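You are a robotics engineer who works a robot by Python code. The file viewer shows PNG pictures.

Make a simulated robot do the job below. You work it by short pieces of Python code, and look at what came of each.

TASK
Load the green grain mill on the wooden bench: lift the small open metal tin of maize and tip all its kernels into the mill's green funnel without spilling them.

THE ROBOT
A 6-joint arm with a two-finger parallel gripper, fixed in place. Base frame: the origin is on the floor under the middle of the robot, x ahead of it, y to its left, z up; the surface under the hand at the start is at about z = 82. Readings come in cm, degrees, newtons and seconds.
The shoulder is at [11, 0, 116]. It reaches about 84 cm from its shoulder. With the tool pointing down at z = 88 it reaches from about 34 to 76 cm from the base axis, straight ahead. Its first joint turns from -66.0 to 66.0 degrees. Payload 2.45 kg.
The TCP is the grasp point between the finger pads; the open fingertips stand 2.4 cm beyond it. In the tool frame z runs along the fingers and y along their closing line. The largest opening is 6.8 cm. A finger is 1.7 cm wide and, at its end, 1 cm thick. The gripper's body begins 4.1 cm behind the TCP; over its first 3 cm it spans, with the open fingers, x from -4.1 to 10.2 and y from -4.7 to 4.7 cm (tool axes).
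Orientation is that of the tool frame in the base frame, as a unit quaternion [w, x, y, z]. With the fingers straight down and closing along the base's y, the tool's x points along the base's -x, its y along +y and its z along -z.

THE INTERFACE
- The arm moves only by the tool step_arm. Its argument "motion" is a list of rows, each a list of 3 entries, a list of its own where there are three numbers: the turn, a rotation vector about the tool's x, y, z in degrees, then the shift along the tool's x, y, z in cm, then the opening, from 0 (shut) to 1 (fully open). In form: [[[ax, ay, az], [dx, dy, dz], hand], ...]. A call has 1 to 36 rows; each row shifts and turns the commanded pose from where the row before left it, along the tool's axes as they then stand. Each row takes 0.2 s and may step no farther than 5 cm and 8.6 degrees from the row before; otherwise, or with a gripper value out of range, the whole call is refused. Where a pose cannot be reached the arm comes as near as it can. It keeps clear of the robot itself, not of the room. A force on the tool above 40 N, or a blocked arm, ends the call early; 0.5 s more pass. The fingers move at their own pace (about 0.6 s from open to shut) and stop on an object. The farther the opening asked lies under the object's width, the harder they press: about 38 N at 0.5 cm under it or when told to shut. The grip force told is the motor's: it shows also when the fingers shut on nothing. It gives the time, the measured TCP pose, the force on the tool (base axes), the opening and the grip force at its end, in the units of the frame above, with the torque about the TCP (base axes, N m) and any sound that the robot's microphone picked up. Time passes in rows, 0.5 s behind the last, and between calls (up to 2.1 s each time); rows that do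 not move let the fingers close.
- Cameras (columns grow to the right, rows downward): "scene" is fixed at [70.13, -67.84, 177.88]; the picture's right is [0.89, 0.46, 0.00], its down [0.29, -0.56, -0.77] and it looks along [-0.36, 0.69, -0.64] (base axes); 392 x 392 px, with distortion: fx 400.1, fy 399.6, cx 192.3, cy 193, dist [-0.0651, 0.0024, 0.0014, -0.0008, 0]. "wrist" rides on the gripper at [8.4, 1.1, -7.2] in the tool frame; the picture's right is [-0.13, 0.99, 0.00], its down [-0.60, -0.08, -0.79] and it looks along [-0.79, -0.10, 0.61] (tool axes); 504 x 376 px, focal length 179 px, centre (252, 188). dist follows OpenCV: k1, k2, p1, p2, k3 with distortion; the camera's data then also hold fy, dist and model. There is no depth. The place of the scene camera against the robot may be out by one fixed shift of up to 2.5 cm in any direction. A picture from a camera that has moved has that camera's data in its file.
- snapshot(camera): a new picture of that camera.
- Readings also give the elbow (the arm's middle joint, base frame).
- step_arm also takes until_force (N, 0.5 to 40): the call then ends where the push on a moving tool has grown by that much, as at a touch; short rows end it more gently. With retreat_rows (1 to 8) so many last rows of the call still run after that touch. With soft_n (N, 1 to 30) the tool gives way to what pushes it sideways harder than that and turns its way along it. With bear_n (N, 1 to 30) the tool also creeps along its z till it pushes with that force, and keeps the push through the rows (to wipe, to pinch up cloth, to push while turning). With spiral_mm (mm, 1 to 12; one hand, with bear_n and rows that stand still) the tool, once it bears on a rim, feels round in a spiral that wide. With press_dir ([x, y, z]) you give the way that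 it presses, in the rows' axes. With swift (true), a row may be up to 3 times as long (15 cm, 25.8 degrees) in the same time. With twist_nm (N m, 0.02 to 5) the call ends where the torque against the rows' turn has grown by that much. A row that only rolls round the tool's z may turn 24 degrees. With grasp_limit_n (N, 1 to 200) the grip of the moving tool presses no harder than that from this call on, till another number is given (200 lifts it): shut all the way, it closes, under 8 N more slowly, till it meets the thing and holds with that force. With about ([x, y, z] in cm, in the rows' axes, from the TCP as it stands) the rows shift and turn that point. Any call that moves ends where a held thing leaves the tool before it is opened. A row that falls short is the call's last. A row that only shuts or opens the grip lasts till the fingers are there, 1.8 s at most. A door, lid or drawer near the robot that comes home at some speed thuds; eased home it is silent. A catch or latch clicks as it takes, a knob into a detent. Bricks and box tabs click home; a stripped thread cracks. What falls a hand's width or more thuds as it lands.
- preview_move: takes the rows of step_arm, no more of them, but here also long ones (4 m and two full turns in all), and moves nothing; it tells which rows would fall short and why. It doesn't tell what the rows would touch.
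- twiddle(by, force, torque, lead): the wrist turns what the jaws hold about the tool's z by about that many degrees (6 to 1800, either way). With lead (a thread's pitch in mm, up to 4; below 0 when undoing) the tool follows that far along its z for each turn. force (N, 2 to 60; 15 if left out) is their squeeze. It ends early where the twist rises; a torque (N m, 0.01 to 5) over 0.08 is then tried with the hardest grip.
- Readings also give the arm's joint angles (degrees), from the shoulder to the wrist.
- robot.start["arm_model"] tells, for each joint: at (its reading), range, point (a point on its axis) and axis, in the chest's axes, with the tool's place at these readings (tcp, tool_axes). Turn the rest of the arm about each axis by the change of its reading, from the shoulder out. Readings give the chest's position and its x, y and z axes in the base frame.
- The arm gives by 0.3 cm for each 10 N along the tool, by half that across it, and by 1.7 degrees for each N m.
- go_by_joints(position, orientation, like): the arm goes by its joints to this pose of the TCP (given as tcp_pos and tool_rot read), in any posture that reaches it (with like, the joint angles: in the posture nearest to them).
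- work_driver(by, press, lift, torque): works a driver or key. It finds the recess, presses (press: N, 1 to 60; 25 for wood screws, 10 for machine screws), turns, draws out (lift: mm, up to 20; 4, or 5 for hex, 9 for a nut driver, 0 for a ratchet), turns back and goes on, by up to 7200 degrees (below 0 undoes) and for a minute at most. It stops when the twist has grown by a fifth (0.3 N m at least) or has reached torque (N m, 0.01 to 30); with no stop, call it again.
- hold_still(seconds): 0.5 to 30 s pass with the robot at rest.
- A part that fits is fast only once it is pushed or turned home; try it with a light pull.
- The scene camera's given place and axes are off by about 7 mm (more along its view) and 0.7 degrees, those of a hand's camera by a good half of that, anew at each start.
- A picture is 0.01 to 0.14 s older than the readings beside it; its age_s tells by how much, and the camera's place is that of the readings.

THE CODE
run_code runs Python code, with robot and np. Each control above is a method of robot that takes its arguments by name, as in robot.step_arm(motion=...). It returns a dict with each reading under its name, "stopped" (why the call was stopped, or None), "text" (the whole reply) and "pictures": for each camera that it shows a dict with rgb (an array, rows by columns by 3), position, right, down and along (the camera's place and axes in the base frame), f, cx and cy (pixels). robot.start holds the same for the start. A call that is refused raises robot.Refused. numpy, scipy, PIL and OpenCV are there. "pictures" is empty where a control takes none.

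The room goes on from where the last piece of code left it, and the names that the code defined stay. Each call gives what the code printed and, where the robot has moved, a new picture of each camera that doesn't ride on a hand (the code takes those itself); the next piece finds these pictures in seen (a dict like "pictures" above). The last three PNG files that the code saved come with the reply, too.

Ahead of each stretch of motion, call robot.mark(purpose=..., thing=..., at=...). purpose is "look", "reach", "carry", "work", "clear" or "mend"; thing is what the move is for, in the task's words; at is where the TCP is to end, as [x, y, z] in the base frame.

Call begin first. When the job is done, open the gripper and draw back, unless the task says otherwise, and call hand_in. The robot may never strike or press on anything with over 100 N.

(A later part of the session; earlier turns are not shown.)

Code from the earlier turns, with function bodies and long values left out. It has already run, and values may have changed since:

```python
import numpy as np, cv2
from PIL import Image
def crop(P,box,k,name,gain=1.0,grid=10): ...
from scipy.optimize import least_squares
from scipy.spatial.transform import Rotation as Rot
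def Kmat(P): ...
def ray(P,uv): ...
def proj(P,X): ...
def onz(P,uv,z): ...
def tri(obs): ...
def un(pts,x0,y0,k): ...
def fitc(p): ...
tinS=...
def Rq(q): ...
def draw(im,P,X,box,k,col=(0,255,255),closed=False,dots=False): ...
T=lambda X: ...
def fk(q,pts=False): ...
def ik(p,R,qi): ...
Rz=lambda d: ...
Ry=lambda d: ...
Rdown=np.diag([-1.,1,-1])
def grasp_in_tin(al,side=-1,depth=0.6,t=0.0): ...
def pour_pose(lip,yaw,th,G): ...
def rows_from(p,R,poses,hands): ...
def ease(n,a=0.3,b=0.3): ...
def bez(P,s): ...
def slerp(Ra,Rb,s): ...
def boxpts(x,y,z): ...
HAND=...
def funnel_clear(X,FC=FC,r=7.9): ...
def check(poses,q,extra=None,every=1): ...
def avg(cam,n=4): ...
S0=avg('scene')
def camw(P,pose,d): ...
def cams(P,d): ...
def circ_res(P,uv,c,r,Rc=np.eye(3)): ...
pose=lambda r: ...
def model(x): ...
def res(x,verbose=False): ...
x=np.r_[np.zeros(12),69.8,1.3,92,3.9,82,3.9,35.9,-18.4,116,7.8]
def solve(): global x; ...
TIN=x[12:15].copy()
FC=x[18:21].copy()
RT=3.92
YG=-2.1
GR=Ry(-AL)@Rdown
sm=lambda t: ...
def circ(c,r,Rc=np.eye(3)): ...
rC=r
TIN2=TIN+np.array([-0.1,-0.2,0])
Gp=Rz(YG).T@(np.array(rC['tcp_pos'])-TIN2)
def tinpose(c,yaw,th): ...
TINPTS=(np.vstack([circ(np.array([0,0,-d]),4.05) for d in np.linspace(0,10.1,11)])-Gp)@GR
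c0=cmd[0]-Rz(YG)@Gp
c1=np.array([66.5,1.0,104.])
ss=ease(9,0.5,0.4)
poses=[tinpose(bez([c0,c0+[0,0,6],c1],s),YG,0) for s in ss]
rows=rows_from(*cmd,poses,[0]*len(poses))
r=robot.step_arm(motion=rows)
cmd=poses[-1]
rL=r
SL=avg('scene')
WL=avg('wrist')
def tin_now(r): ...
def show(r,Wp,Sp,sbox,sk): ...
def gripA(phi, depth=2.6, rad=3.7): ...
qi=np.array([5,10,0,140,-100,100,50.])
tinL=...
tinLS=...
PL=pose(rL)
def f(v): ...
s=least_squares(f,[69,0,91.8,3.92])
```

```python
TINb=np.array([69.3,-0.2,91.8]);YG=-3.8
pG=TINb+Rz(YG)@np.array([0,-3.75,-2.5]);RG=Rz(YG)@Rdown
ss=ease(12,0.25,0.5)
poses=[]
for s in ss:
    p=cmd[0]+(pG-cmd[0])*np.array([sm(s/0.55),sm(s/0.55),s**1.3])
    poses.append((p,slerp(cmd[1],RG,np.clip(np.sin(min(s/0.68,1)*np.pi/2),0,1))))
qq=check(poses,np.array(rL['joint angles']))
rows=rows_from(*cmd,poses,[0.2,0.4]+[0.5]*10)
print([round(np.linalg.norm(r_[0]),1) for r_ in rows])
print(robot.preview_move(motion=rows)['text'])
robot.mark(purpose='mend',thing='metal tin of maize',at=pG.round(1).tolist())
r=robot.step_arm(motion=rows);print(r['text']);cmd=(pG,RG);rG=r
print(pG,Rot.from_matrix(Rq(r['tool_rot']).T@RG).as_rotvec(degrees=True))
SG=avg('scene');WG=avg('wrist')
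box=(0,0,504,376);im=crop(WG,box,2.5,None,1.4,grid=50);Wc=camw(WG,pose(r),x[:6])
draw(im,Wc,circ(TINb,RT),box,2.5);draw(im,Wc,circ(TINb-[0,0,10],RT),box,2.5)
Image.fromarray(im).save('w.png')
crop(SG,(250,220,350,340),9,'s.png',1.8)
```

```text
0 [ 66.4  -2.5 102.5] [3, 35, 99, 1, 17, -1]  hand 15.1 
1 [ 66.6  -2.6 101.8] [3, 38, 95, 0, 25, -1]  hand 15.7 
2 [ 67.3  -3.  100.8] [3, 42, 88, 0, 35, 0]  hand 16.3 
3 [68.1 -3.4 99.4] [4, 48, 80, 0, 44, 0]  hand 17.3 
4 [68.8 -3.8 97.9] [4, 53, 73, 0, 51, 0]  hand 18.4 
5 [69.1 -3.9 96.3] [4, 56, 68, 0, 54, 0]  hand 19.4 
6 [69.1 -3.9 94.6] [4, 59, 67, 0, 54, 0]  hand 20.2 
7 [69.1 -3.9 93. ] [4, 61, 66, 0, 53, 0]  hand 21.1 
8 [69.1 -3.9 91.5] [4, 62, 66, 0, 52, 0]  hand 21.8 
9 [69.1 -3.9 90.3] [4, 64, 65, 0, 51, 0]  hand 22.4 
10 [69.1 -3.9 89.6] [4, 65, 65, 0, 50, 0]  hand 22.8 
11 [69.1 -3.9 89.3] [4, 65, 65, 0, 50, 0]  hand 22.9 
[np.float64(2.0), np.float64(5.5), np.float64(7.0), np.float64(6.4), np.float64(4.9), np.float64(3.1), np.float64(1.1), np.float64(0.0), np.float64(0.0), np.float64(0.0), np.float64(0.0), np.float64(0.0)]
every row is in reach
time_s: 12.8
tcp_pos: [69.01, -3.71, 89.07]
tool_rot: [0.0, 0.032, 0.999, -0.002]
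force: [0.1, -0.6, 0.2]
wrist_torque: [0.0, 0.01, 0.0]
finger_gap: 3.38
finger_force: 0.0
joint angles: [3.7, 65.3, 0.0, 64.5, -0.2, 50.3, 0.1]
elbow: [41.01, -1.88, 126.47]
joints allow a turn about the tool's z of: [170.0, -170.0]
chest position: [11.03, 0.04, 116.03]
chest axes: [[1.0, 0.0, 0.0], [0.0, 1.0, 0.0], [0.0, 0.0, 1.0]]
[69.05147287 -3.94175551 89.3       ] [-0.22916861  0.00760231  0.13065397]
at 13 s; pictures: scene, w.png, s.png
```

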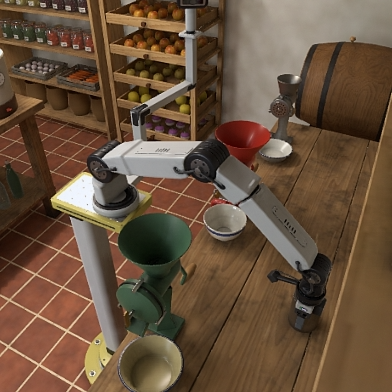

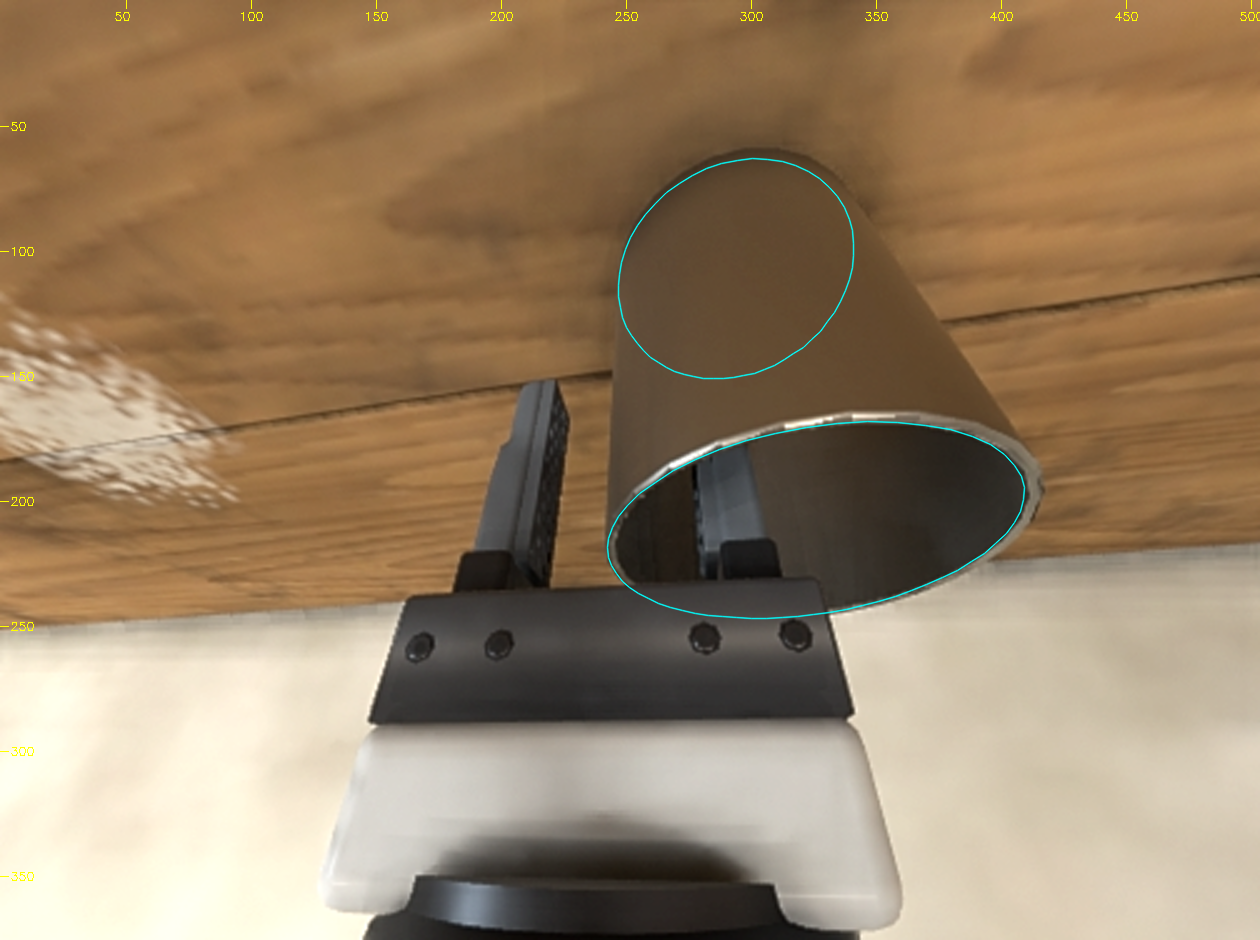

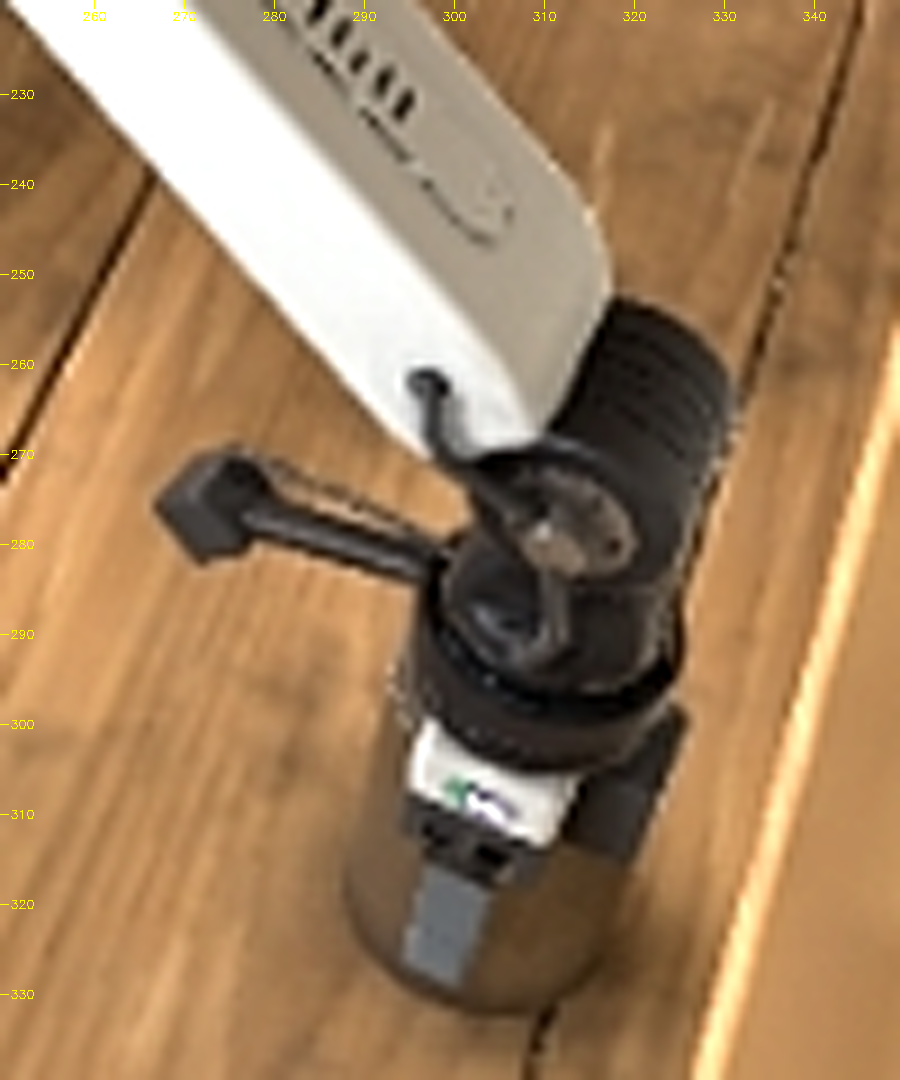

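```python
robot.mark(purpose='mend',thing='metal tin of maize',at=np.round(rG['tcp_pos'],1).tolist())
Z=[0,0,0]
r=robot.step_arm(motion=[[Z,Z,h] for h in (0.3,0.12,0,0,0,0)],grasp_limit_n=200);print(r['text']);rC=r
SC=avg('scene');WC=avg('wrist')
box=(0,0,504,376);im=crop(WC,box,2.5,None,1.4,grid=50);Wc=camw(WC,pose(r),x[:6])
draw(im,Wc,circ(TINb,RT),box,2.5);draw(im,Wc,circ(TINb-[0,0,10],RT),box,2.5)
Image.fromarray(im).save('w.png')
crop(WC,(205,135,315,245),9,'b.png',2.2)
```

```text
time_s: 14.7
tcp_pos: [69.01, -3.72, 89.09]
tool_rot: [0.0, 0.032, 1.0, -0.001]
force: [-0.3, -0.3, 0.1]
mean force: [-0.01, 0.06, 0.16]
wrist_torque: [0.02, 0.02, -0.01]
finger_gap: 0.45
finger_force: 38.5
joint angles: [3.7, 65.3, 0.0, 64.4, -0.1, 50.4, 0.0]
elbow: [41.01, -1.88, 126.47]
joints allow a turn about the tool's z of: [170.0, -170.0]
chest position: [11.03, 0.04, 116.03]
chest axes: [[1.0, 0.0, 0.0], [0.0, 1.0, 0.0], [0.0, 0.0, 1.0]]
at 15 s; pictures: scene, w.png, b.png
```

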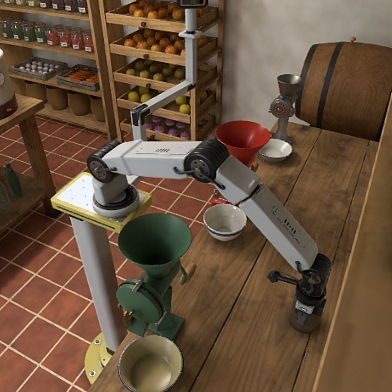

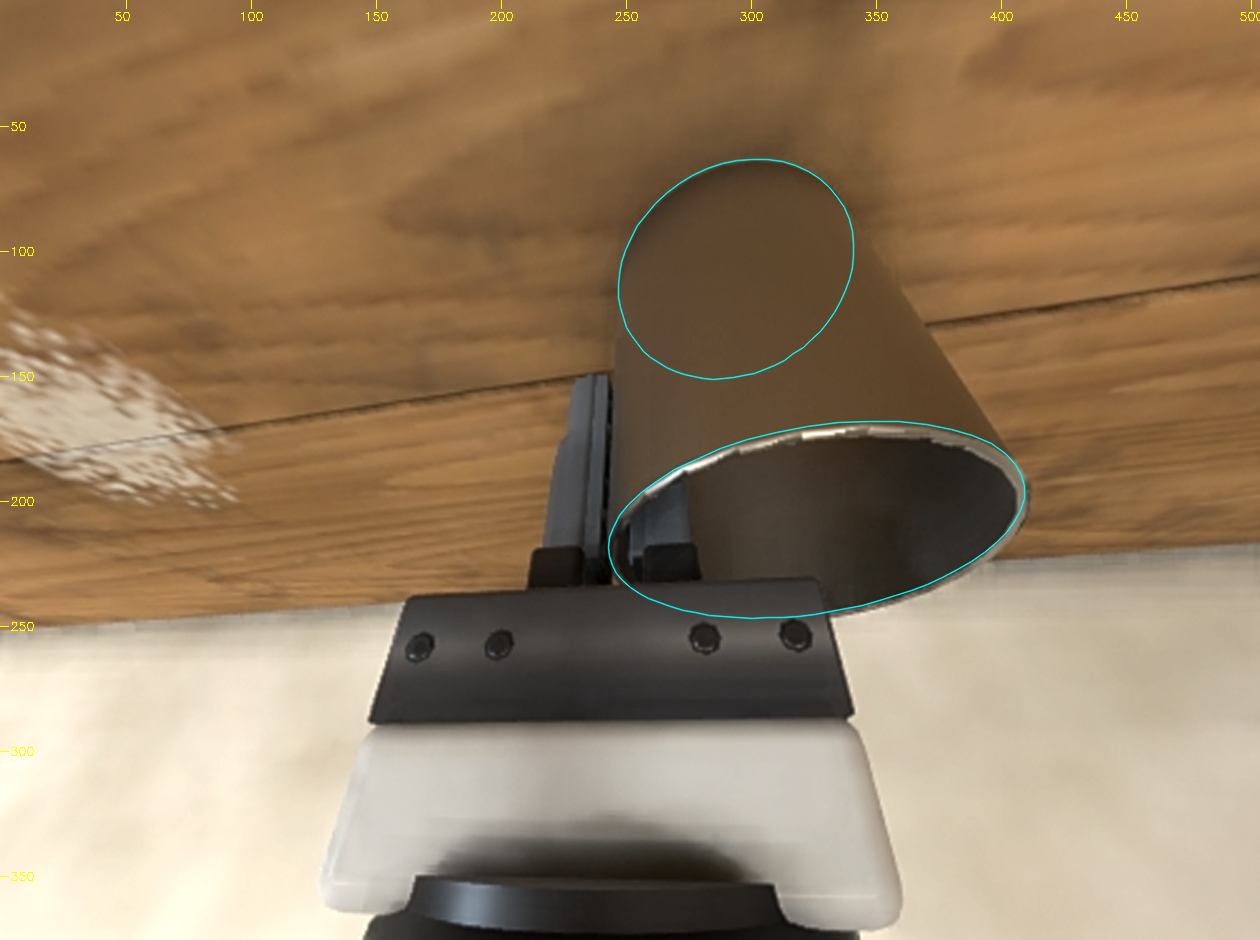

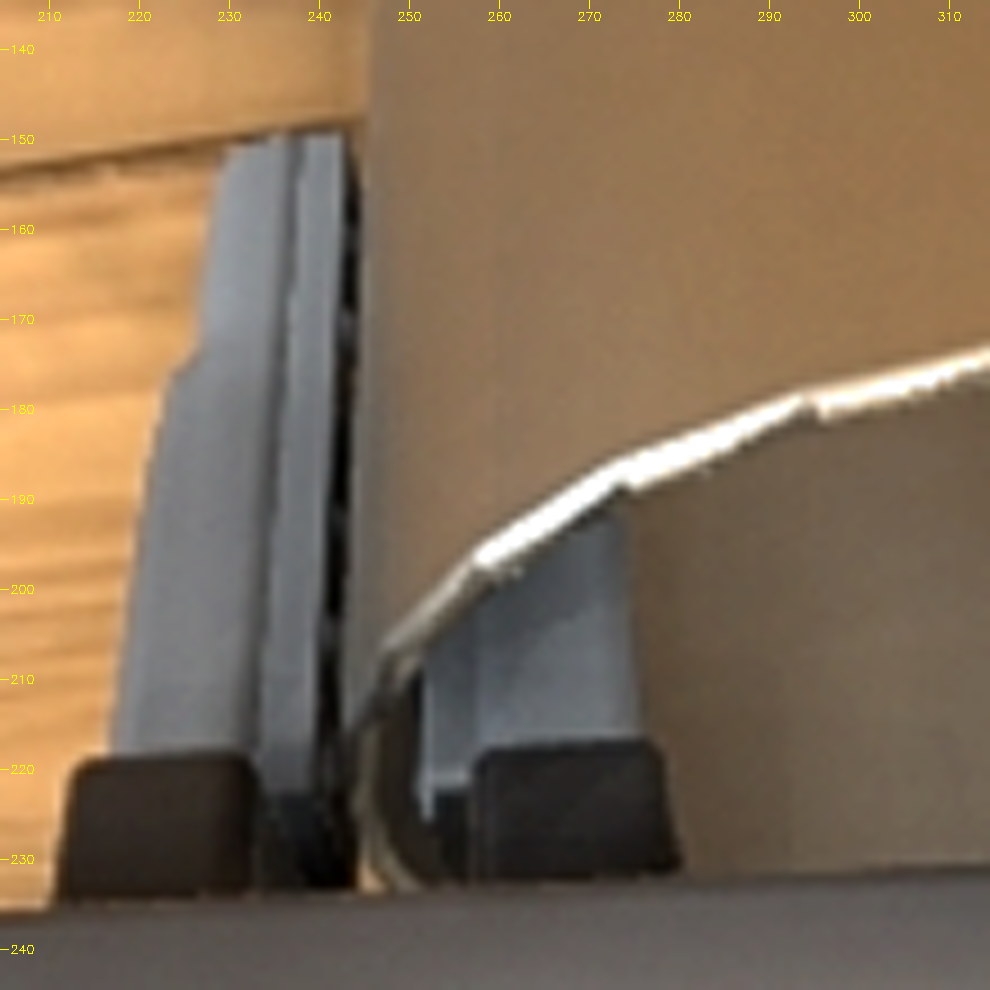

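```python
cmd=pose(rC);PGR=cmd
ss=ease(6,0.5,0.4)
poses=[(cmd[0]+np.array([0,0,4.0])*s,cmd[1]) for s in ss];poses+=[poses[-1]]*3
rows=rows_from(*cmd,poses,[0]*len(poses))
robot.mark(purpose='carry',thing='metal tin of maize',at=poses[-1][0].round(1).tolist())
r=robot.step_arm(motion=rows);print(r['text']);cmd=poses[-1];rL=r
SL=avg('scene');WL=avg('wrist')
TINc=np.array([69.42,-0.1,91.8])
cT=PGR[1].T@(TINc-PGR[0]);print('rim centre in tool',cT)
def tin_now(r):
    p,R=pose(r);return p+R@cT,R@Rdown
show(r,WL,SL,(240,200,360,345),7)
```

```text
time_s: 16.6
tcp_pos: [69.06, -3.94, 93.16]
tool_rot: [0.0, 0.032, 0.999, -0.002]
force: [0.4, -0.1, -1.5]
mean force: [0.13, 0.38, -1.09]
wrist_torque: [-0.03, -0.01, 0.0]
finger_gap: 0.45
finger_force: 38.6
joint angles: [3.8, 60.5, 0.0, 66.2, -0.3, 53.3, 0.0]
elbow: [39.89, -1.93, 129.03]
joints allow a turn about the tool's z of: [170.0, -170.0]
chest position: [11.03, 0.04, 116.03]
chest axes: [[1.0, 0.0, 0.0], [0.0, 1.0, 0.0], [0.0, 0.0, 1.0]]
rim centre in tool [-0.17789167  3.63338528 -2.71725339]
at 17 s; pictures: scene, w.png, s.png
```

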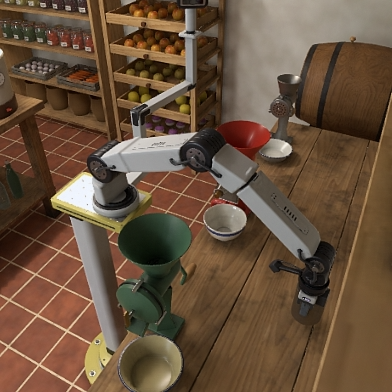

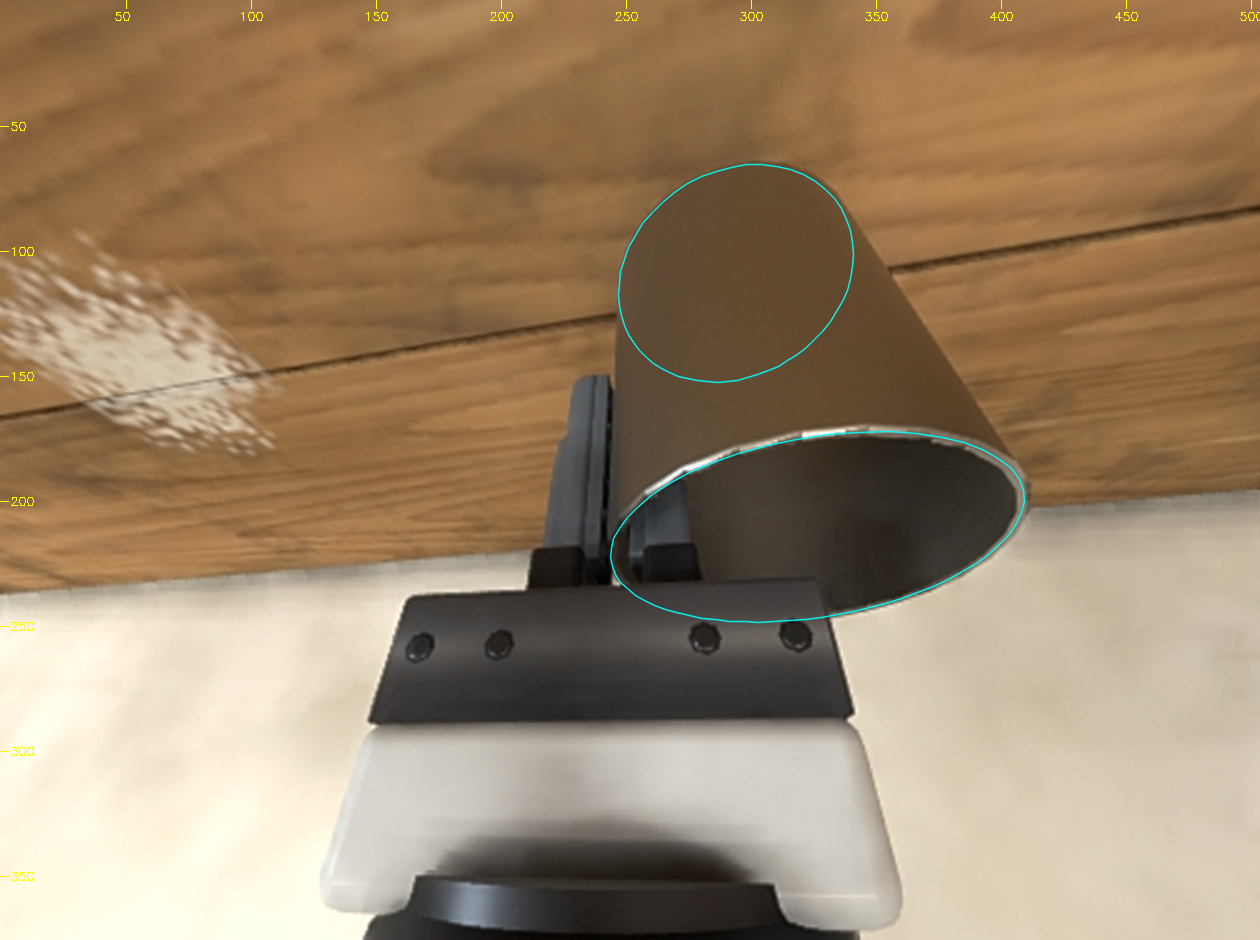

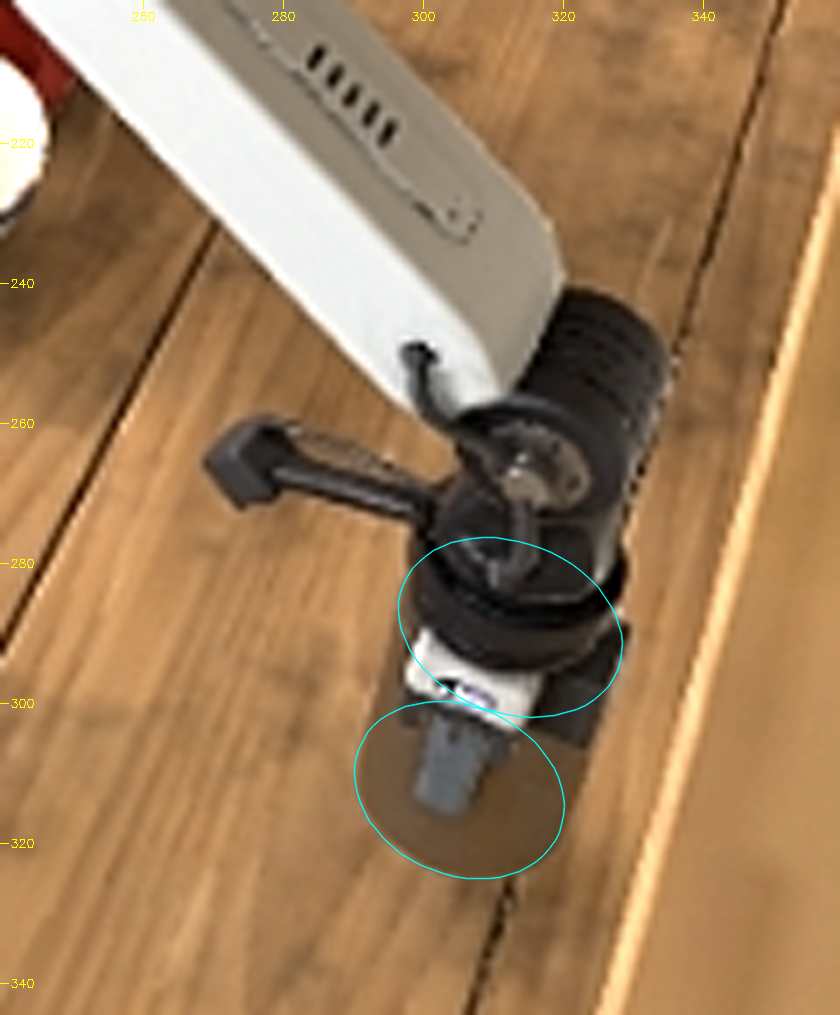

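```python
cmd=(pG+np.array([0,0,4.0]),RG)
cT=np.array([-0.12,3.65,-2.7])
TP=np.vstack([circ(cT+np.array([0,0,d]),4.05) for d in np.linspace(0,10.1,21)])
def gripB(phi):
    R=Rz(phi+90)@Rdown;return -R@cT,R
for phi,yaws in ((210,(98,102)),(225,(103,108)),(240,(108,113))):
  G=gripB(phi)
  for yaw in yaws:
    u=Rz(yaw)[:,0];v=-Rz(yaw)[:,1];s=''
    for th,h in ((105,2.2),(115,3),(120,4),(125,5.5),(130,8),(135,11)):
        p,R=pour_pose(FC-1.8*u+0.7*v+[0,0,h],yaw,th,G);q,e=ik(p,R,qi)
        s+=f' | {th}: {q[1]:.0f} {q[3]:.1f} {q[5]:.1f} c{funnel_clear(p+HAND@R.T,FC):.1f}'
    print(phi,yaw,s)
```

```text
210 98  | 105: 3 144.1 94.5 c2.9 | 115: 7 144.8 105.4 c2.0 | 120: 8 144.8 110.2 c1.9 | 125: 8 144.7 114.4 c2.3 | 130: 6 144.4 117.1 c3.3 | 135: 3 143.7 118.6 c4.4
210 102  | 105: 2 146.0 92.5 c2.9 | 115: 6 146.7 103.8 c2.0 | 120: 7 146.7 108.8 c1.9 | 125: 7 146.6 113.0 c2.3 | 130: 5 146.2 115.6 c3.3 | 135: 2 145.5 117.0 c4.4
225 103  | 105: 4 145.2 92.6 c2.5 | 115: 8 145.7 103.8 c1.5 | 120: 9 145.7 108.8 c1.5 | 125: 9 145.6 113.0 c1.9 | 130: 6 145.2 115.6 c2.9 | 135: 3 144.5 117.0 c4.0
225 108  | 105: 2 147.6 90.2 c2.5 | 115: 6 148.1 102.1 c1.5 | 120: 7 148.1 107.2 c1.5 | 125: 7 147.9 111.5 c1.9 | 130: 5 147.5 113.9 c2.9 | 135: 1 146.7 115.1 c4.0
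240 108  | 105: 4 146.6 91.1 c1.8 | 115: 9 146.9 102.8 c1.0 | 120: 10 146.8 107.8 c0.9 | 125: 9 146.6 112.0 c1.3 | 130: 7 146.1 114.5 c2.4 | 135: 4 145.4 115.7 c3.4
240 113  | 105: 2 148.9 89.0 c1.8 | 115: 7 149.2 101.3 c1.0 | 120: 8 149.1 106.4 c0.9 | 125: 8 148.8 110.7 c1.3 | 130: 5 148.3 113.0 c2.4 | 135: 2 147.5 114.1 c3.4
at 17 s; pictures: none, as the robot has not moved
```

```python
from scipy.interpolate import PchipInterpolator as PCH
PHI=212;YP=100;G=gripB(PHI);u=Rz(YP)[:,0];v=-Rz(YP)[:,1]
hh=PCH([50,60,75,90,105,110,115,120,125,130],[9.5,7.2,4.4,2.5,2.1,2.4,3.1,4.2,6.2,10.0])
uu=PCH([50,75,90,130],[-1.5,-1.8,-2.0,-1.8])
def pour(th): return pour_pose(FC+float(uu(th))*u+0.8*v+[0,0,float(hh(th))],YP,th,G)
def tinP(c,toolyaw,th):
    R=Rot.from_rotvec(np.radians(th)*Rz(YP)[:,1]).as_matrix()@Rz(toolyaw)@Rdown
    return np.array(c)-R@cT,R
YT=YP+PHI+90-360
pe,Re=pour(50);ce=pe+Re@cT;cs=cmd[0]+cmd[1]@cT
print(ce,np.abs(tinP(ce,YT,50)[1]-Re).max())
def carry(s): return tinP(bez([cs,cs+[-2,-1,16],ce+[17,7,4],ce],s),YG+(YT-YG)*sm(s),50*sm((s-0.4)/0.75)/sm(0.6/0.75))
poses=[carry(s) for s in ease(22,0.25,0.35)]
qq=check(poses,np.array(rL['joint angles']),TP)
rowsC=rows_from(*cmd,poses,[0]*len(poses));posesC=poses
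print([(round(np.linalg.norm(r_[0]),1),round(np.linalg.norm(r_[1]),1)) for r_ in rowsC][::2])
pp=[pour(t) for t in (55,62,69,76,83,90,97,104,110,115,120,123,125,128,130)]
check(pp,qq,TP)
print(robot.preview_move(motion=rowsC+rows_from(*poses[-1],pp[:12],[0]*12))['text'])
```

```text
[ 37.48848162 -21.84167086 127.41867991] 3.3306690738754696e-16
0 [69.  -4.  93.7] [4, 60, 67, 0, 54, 0]  hand 20.6 ('tin', np.float64(31.7))
1 [68.8 -4.1 94.9] [4, 58, 68, 0, 54, 0]  hand 19.9 ('tin', np.float64(30.9))
2 [68.5 -4.3 96.7] [4, 56, 69, 0, 55, -1]  hand 18.6 ('tin', np.float64(29.6))
3 [68.  -4.8 99.1] [5, 52, 71, 0, 57, -3]  hand 17.1 ('tin', np.float64(27.7))
4 [ 67.3  -5.5 101.8] [6, 49, 73, 0, 59, -6]  hand 15.3 ('tin', np.float64(25.6))
5 [ 66.4  -6.5 104.7] [7, 45, 74, 0, 61, -9]  hand 13.8 ('tin', np.float64(23.2))
6 [ 65.3  -7.5 107.5] [8, 41, 76, 0, 63, -14]  hand 12.3 ('tin', np.float64(20.9))
7 [ 64.1  -8.7 110.2] [9, 37, 78, 0, 65, -18]  hand 10.7 ('tin', np.float64(18.7))
8 [ 62.7 -10.1 112.7] [11, 33, 79, 0, 68, -24]  hand 9.7 ('tin', np.float64(16.5))
9 [ 61.2 -11.5 115.2] [13, 30, 81, -1, 69, -29]  hand 9.3 ('tin', np.float64(14.3))
10 [ 59.5 -13.1 117.6] [14, 25, 83, -4, 70, -33]  hand 9.6 ('tin', np.float64(11.9))
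11 [ 57.7 -14.7 119.9] [15, 21, 86, -8, 70, -37]  hand 10.6 ('tin', np.float64(9.3))
12 [ 55.7 -16.4 122.1] [16, 17, 89, -13, 69, -40]  hand 10.8 ('tin', np.float64(6.7))
13 [ 53.6 -18.1 124. ] [17, 12, 93, -19, 68, -43]  hand 9.5 ('tin', np.float64(4.3))
14 [ 51.3 -19.7 125.6] [17, 7, 97, -25, 66, -44]  hand 9.0 ('tin', np.float64(2.8))
15 [ 48.9 -21.2 126.8] [18, 2, 102, -32, 63, -45]  hand 9.1 ('tin', np.float64(2.4))
16 [ 46.6 -22.5 127.7] [19, -2, 107, -38, 60, -44]  hand 9.2 ('tin', np.float64(2.6))
17 [ 44.4 -23.6 128.1] [21, -6, 112, -43, 58, -43]  hand 9.3 ('tin', np.float64(2.9))
18 [ 42.6 -24.5 128.3] [22, -9, 116, -48, 55, -42]  hand 9.4 ('tin', np.float64(3.1))
19 [ 41.2 -25.1 128.2] [23, -11, 119, -51, 54, -41]  hand 9.3 ('tin', np.float64(3.1))
20 [ 40.3 -25.4 128.1] [24, -12, 120, -52, 52, -40]  hand 9.3 ('tin', np.float64(3.2))
21 [ 40.  -25.6 128.1] [25, -13, 121, -53, 52, -40]  hand 9.2 ('tin', np.float64(3.2))
[(np.float64(0.0), np.float64(0.4)), (np.float64(0.5), np.float64(1.9)), (np.float64(1.9), np.float64(2.9)), (np.float64(3.1), np.float64(3.2)), (np.float64(3.8), np.float64(3.2)), (np.float64(4.9), np.float64(3.3)), (np.float64(6.5), np.float64(3.4)), (np.float64(7.1), np.float64(3.2)), (np.float64(6.0), np.float64(2.8)), (np.float64(3.6), np.float64(2.0)), (np.float64(1.3), np.float64(1.0))]
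0 [ 40.  -25.3 127.5] [23, -13, 125, -62, 52, -31]  hand 8.6 ('tin', np.float64(3.1))
1 [ 39.9 -24.8 126.7] [20, -13, 129, -73, 53, -19]  hand 7.9 ('tin', np.float64(2.9))
2 [ 39.8 -24.2 126. ] [17, -12, 133, -84, 57, -8]  hand 7.2 ('tin', np.float64(2.7))
3 [ 39.7 -23.6 125.4] [15, -10, 137, -93, 62, 2]  hand 6.8 ('tin', np.float64(2.5))
4 [ 39.5 -23.  124.8] [13, -8, 140, -100, 69, 11]  hand 6.4 ('tin', np.float64(2.3))
5 [ 39.4 -22.2 124.5] [11, -4, 142, -106, 76, 17]  hand 5.6 ('tin', np.float64(2.4))
6 [ 39.3 -21.3 124.5] [9, -1, 143, -110, 84, 22]  hand 4.2 ('tin', np.float64(2.8))
7 [ 39.1 -20.4 124.5] [8, 3, 145, -113, 92, 27]  hand 2.9 ('tin', np.float64(3.3))
8 [ 39.  -19.6 124.9] [7, 5, 145, -115, 99, 30]  hand 2.1 ('tin', np.float64(4.1))
9 [ 38.8 -18.9 125.6] [7, 7, 145, -117, 104, 31]  hand 1.9 ('tin', np.float64(5.2))
10 [ 38.7 -18.3 126.6] [7, 8, 145, -119, 109, 31]  hand 2.0 ('tin', np.float64(6.4))
11 [ 38.6 -17.9 127.6] [7, 7, 145, -121, 112, 30]  hand 2.4 ('tin', np.float64(7.3))
12 [ 38.6 -17.6 128.5] [8, 7, 145, -122, 113, 29]  hand 2.9 ('tin', np.float64(8.0))
13 [ 38.5 -17.2 130.4] [8, 4, 145, -125, 114, 26]  hand 3.8 ('tin', np.float64(9.7))
14 [ 38.5 -16.9 132.1] [8, 2, 144, -127, 114, 23]  hand 4.7 ('tin', np.float64(11.3))
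every row is in reach
at 17 s; pictures: scene
```

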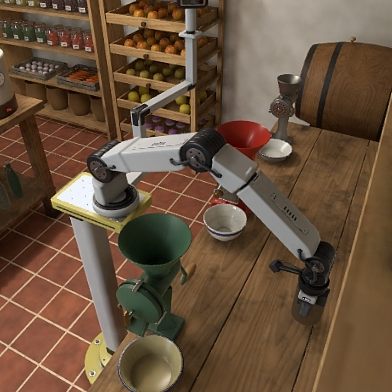

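```python
def carry(s): return tinP(bez([cs,cs+[-2,-1,17],ce+[17,7,7],ce],s),YG+(YT-YG)*sm(s),50*sm((s-0.4)/0.75)/sm(0.6/0.75))
posesC=[carry(s) for s in ease(22,0.25,0.35)]
print([round(funnel_clear(p+TP@R.T,FC),1) for p,R in posesC[12:]])
rowsC=rows_from(*cmd,posesC,[0]*len(posesC))
pv=robot.preview_move(motion=rowsC)['text'];print(pv);assert 'every row' in pv
robot.mark(purpose='carry',thing='metal tin of maize',at=posesC[-1][0].round(1).tolist())
r=robot.step_arm(motion=rowsC);print(r['text'],r['stopped']);cmd=posesC[-1];rF=r
print(cmd[0],Rot.from_matrix(Rq(r['tool_rot']).T@cmd[1]).as_rotvec(degrees=True))
SF=avg('scene');WF=avg('wrist')
show(r,WF,SF,(90,110,240,300),6)
```

```text
[np.float64(6.7), np.float64(4.8), np.float64(3.8), np.float64(3.5), np.float64(3.5), np.float64(3.6), np.float64(3.5), np.float64(3.3), np.float64(3.2), np.float64(3.2)]
every row is in reach
time_s: 21.3
tcp_pos: [40.01, -25.57, 127.93]
tool_rot: [-0.081, -0.326, 0.847, -0.413]
force: [0.0, -0.6, -1.4]
wrist_torque: [0.05, -0.04, 0.01]
finger_gap: 0.44
finger_force: 38.1
joint angles: [24.7, -12.6, 0.0, 120.9, -52.7, 52.2, -40.1]
elbow: [7.4, 1.44, 147.5]
joints allow a turn about the tool's z of: [210.0, -130.0]
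chest position: [11.03, 0.04, 116.03]
chest axes: [[1.0, 0.0, 0.0], [0.0, 1.0, 0.0], [0.0, 0.0, 1.0]] None
[ 40.00484257 -25.56006423 128.10306161] [0.22413463 0.09963618 0.11830174]
at 22 s; pictures: scene, w.png, s.png
```

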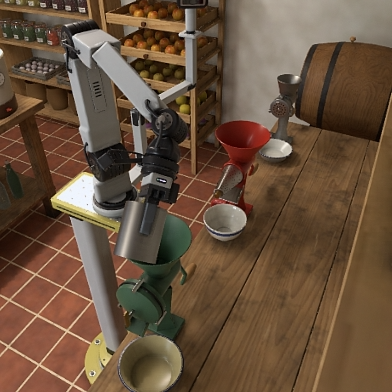

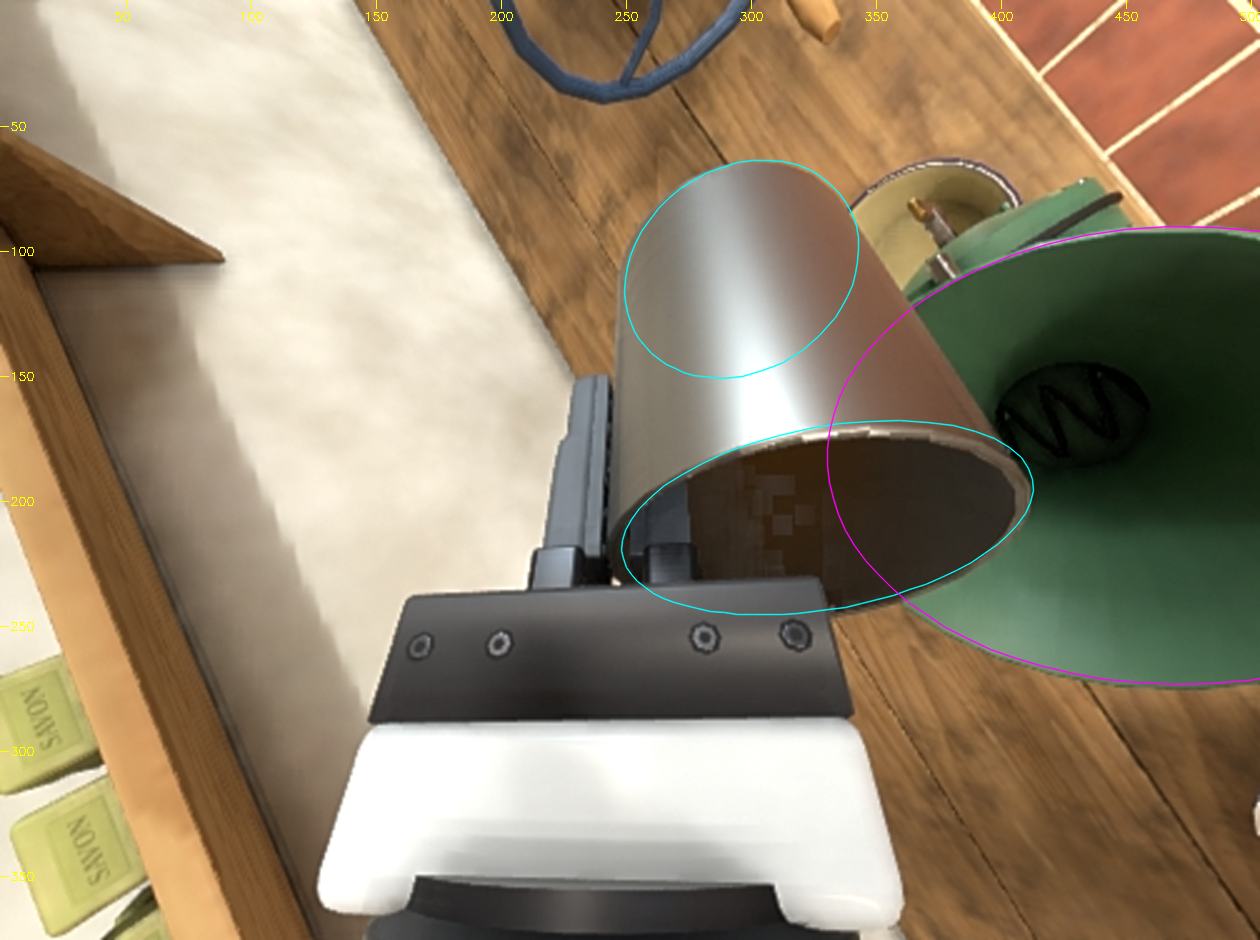

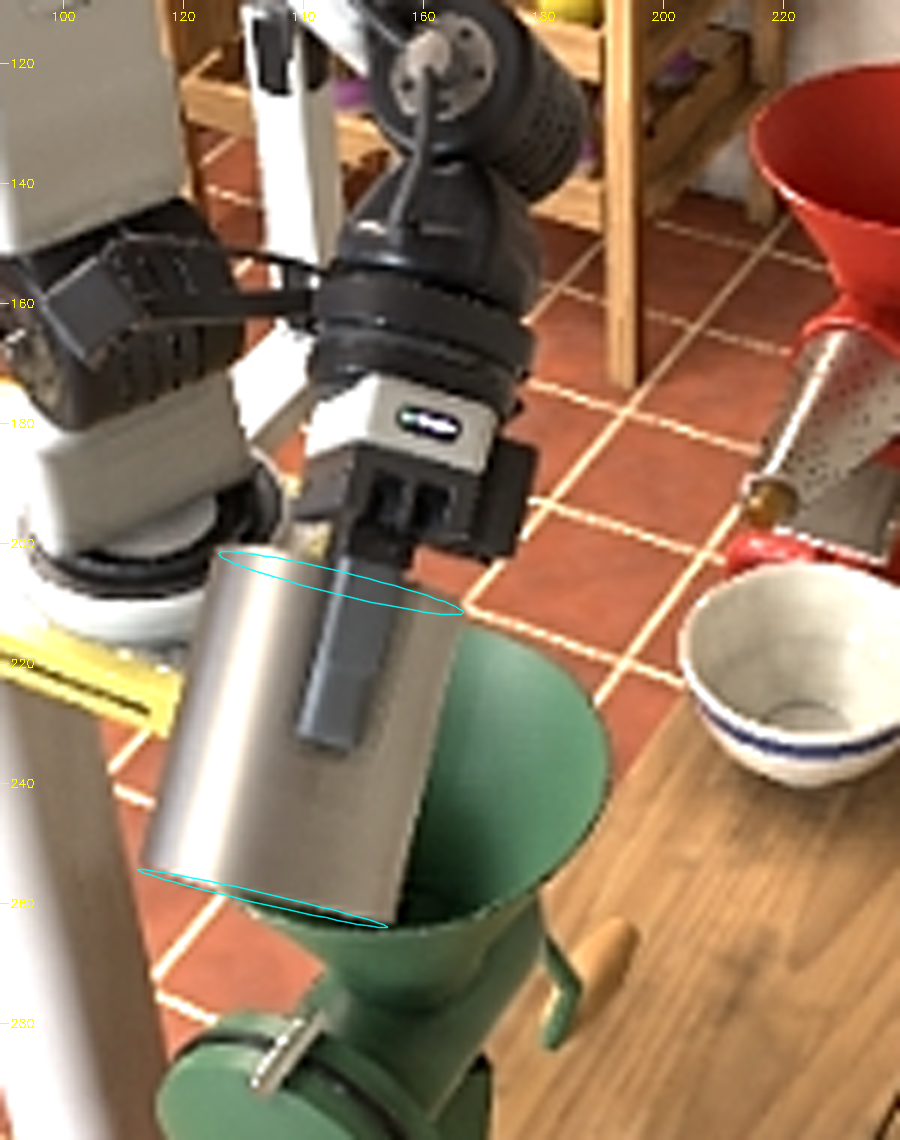

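```python
st=np.array([1,2.5,4,4.5,4.5,4.5,4,3.5,3,2.5,2.2,2,2,1.8,1.8,1.6,1.6,1.5,1.4,1.2,0.9])
ths=50+np.cumsum(st);print(ths[-1])
poses=[pour(t) for t in ths]
rows=rows_from(*cmd,poses,[0]*len(poses))
robot.mark(purpose='work',thing='tin of maize into the green funnel',at=poses[-1][0].round(1).tolist())
r=robot.step_arm(motion=rows);print(r['text'],r['stopped']);cmd=poses[-1];rP=r;TH=ths[-1]
print(cmd[0],Rot.from_matrix(Rq(r['tool_rot']).T@cmd[1]).as_rotvec(degrees=True))
SP=avg('scene',2);WP=avg('wrist',2)
show(r,WP,SP,(90,140,240,300),6)
```

```text
102.0
time_s: 26.7
tcp_pos: [39.22, -20.54, 124.36]
tool_rot: [0.149, 0.227, -0.589, 0.761]
force: [0.1, -0.1, -1.0]
wrist_torque: [0.06, -0.03, -0.02]
finger_gap: 0.44
finger_force: 37.8
joint angles: [8.2, 1.5, 0.0, 144.5, -111.6, 89.8, 25.7]
elbow: [14.51, -0.24, 147.38]
joints allow a turn about the tool's z of: [140.0, -190.0]
chest position: [11.03, 0.04, 116.03]
chest axes: [[1.0, 0.0, 0.0], [0.0, 1.0, 0.0], [0.0, 0.0, 1.0]] None
[ 39.14445183 -20.68054589 124.5218729 ] [0.24847156 0.15402833 0.15499836]
at 27 s; pictures: scene, w.png, s.png
```

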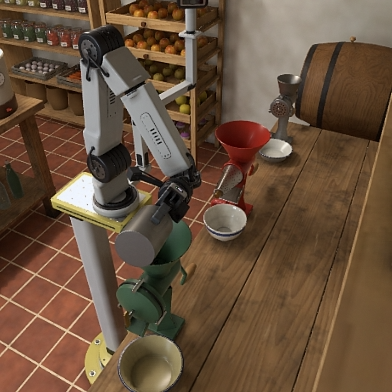

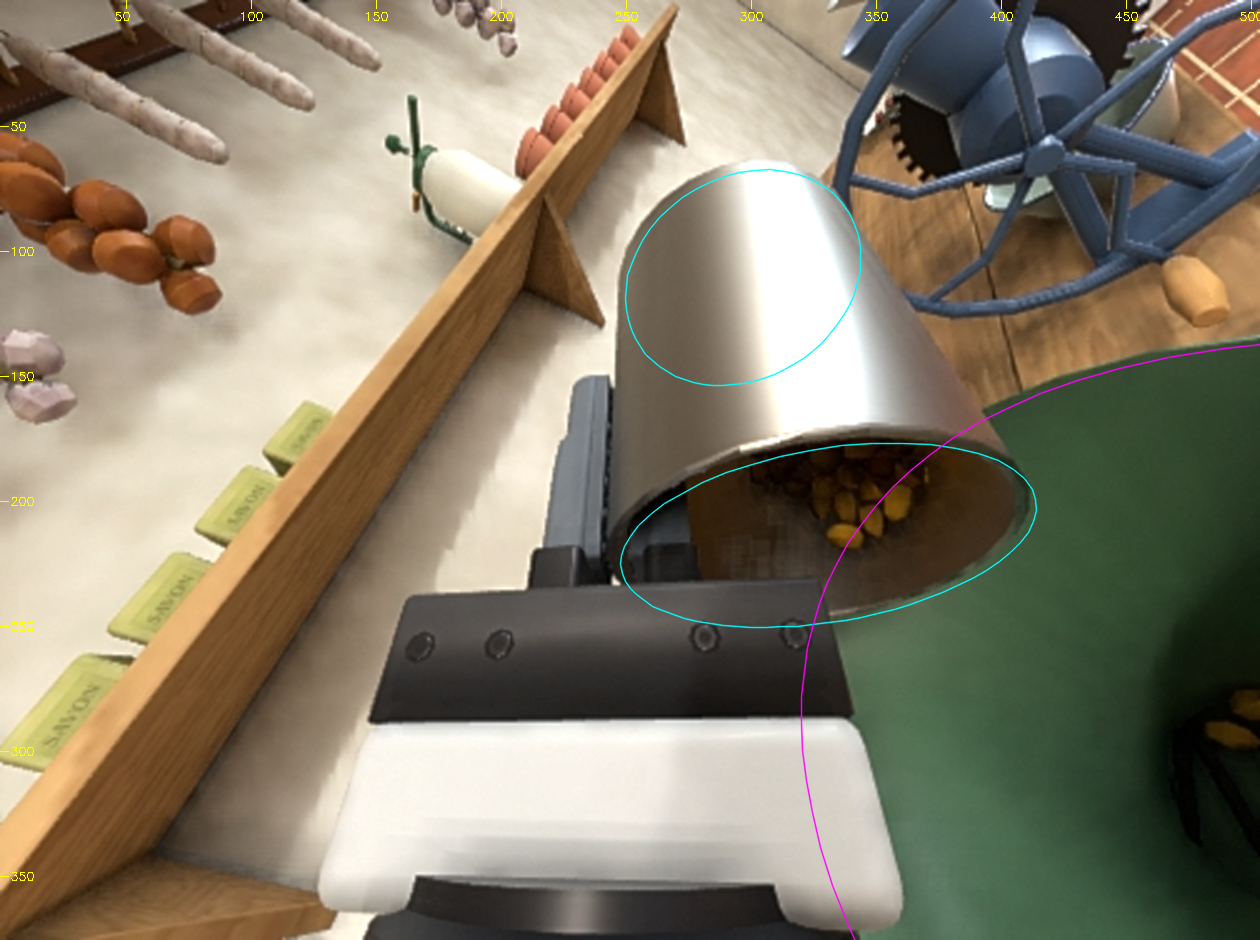

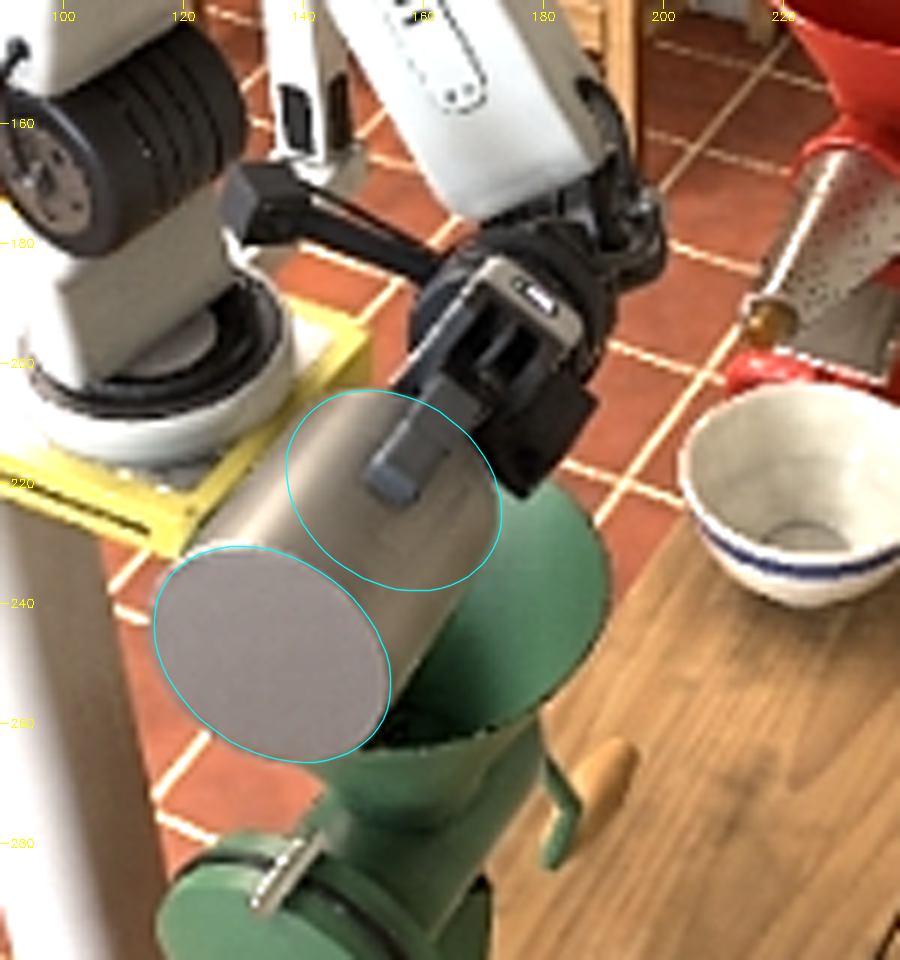

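```python
ths=TH+(120-TH)*ease(20,0.1,0.15)
poses=[pour(t) for t in ths];poses+=[poses[-1]]*3
rows=rows_from(*cmd,poses,[0]*len(poses))
pv=robot.preview_move(motion=rows)['text'];print(pv);assert 'every row' in pv
robot.mark(purpose='work',thing='tin of maize into the green funnel',at=poses[-1][0].round(1).tolist())
r=robot.step_arm(motion=rows);print(r['text'],r['stopped']);cmd=poses[-1];rP=r;TH=ths[-1]
print(cmd[0],Rot.from_matrix(Rq(r['tool_rot']).T@cmd[1]).as_rotvec(degrees=True))
SP=avg('scene',2);WP=avg('wrist',2)
crop(WP,(0,0,504,376),2.5,'w.png',1.6,grid=50);crop(SP,(90,140,240,392),4.5,'s.png',1.7,grid=20)
```

```text
every row is in reach
time_s: 32.0
tcp_pos: [38.7, -18.19, 126.37]
tool_rot: [0.166, 0.181, -0.467, 0.849]
force: [-0.2, -0.1, 0.1]
mean force: [-0.03, 0.22, -0.45]
wrist_torque: [0.03, -0.03, 0.0]
finger_gap: 0.42
finger_force: 38.3
joint angles: [7.1, 7.7, 0.0, 145.4, -118.8, 109.1, 30.5]
elbow: [17.88, -1.06, 146.94]
joints allow a turn about the tool's z of: [140.0, -200.0]
chest position: [11.03, 0.04, 116.03]
chest axes: [[1.0, 0.0, 0.0], [0.0, 1.0, 0.0], [0.0, 0.0, 1.0]] None
[ 38.71912005 -18.26836949 126.59634996] [0.06115879 0.16346076 0.18750885]
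at 32 s; pictures: scene, w.png, s.png
```

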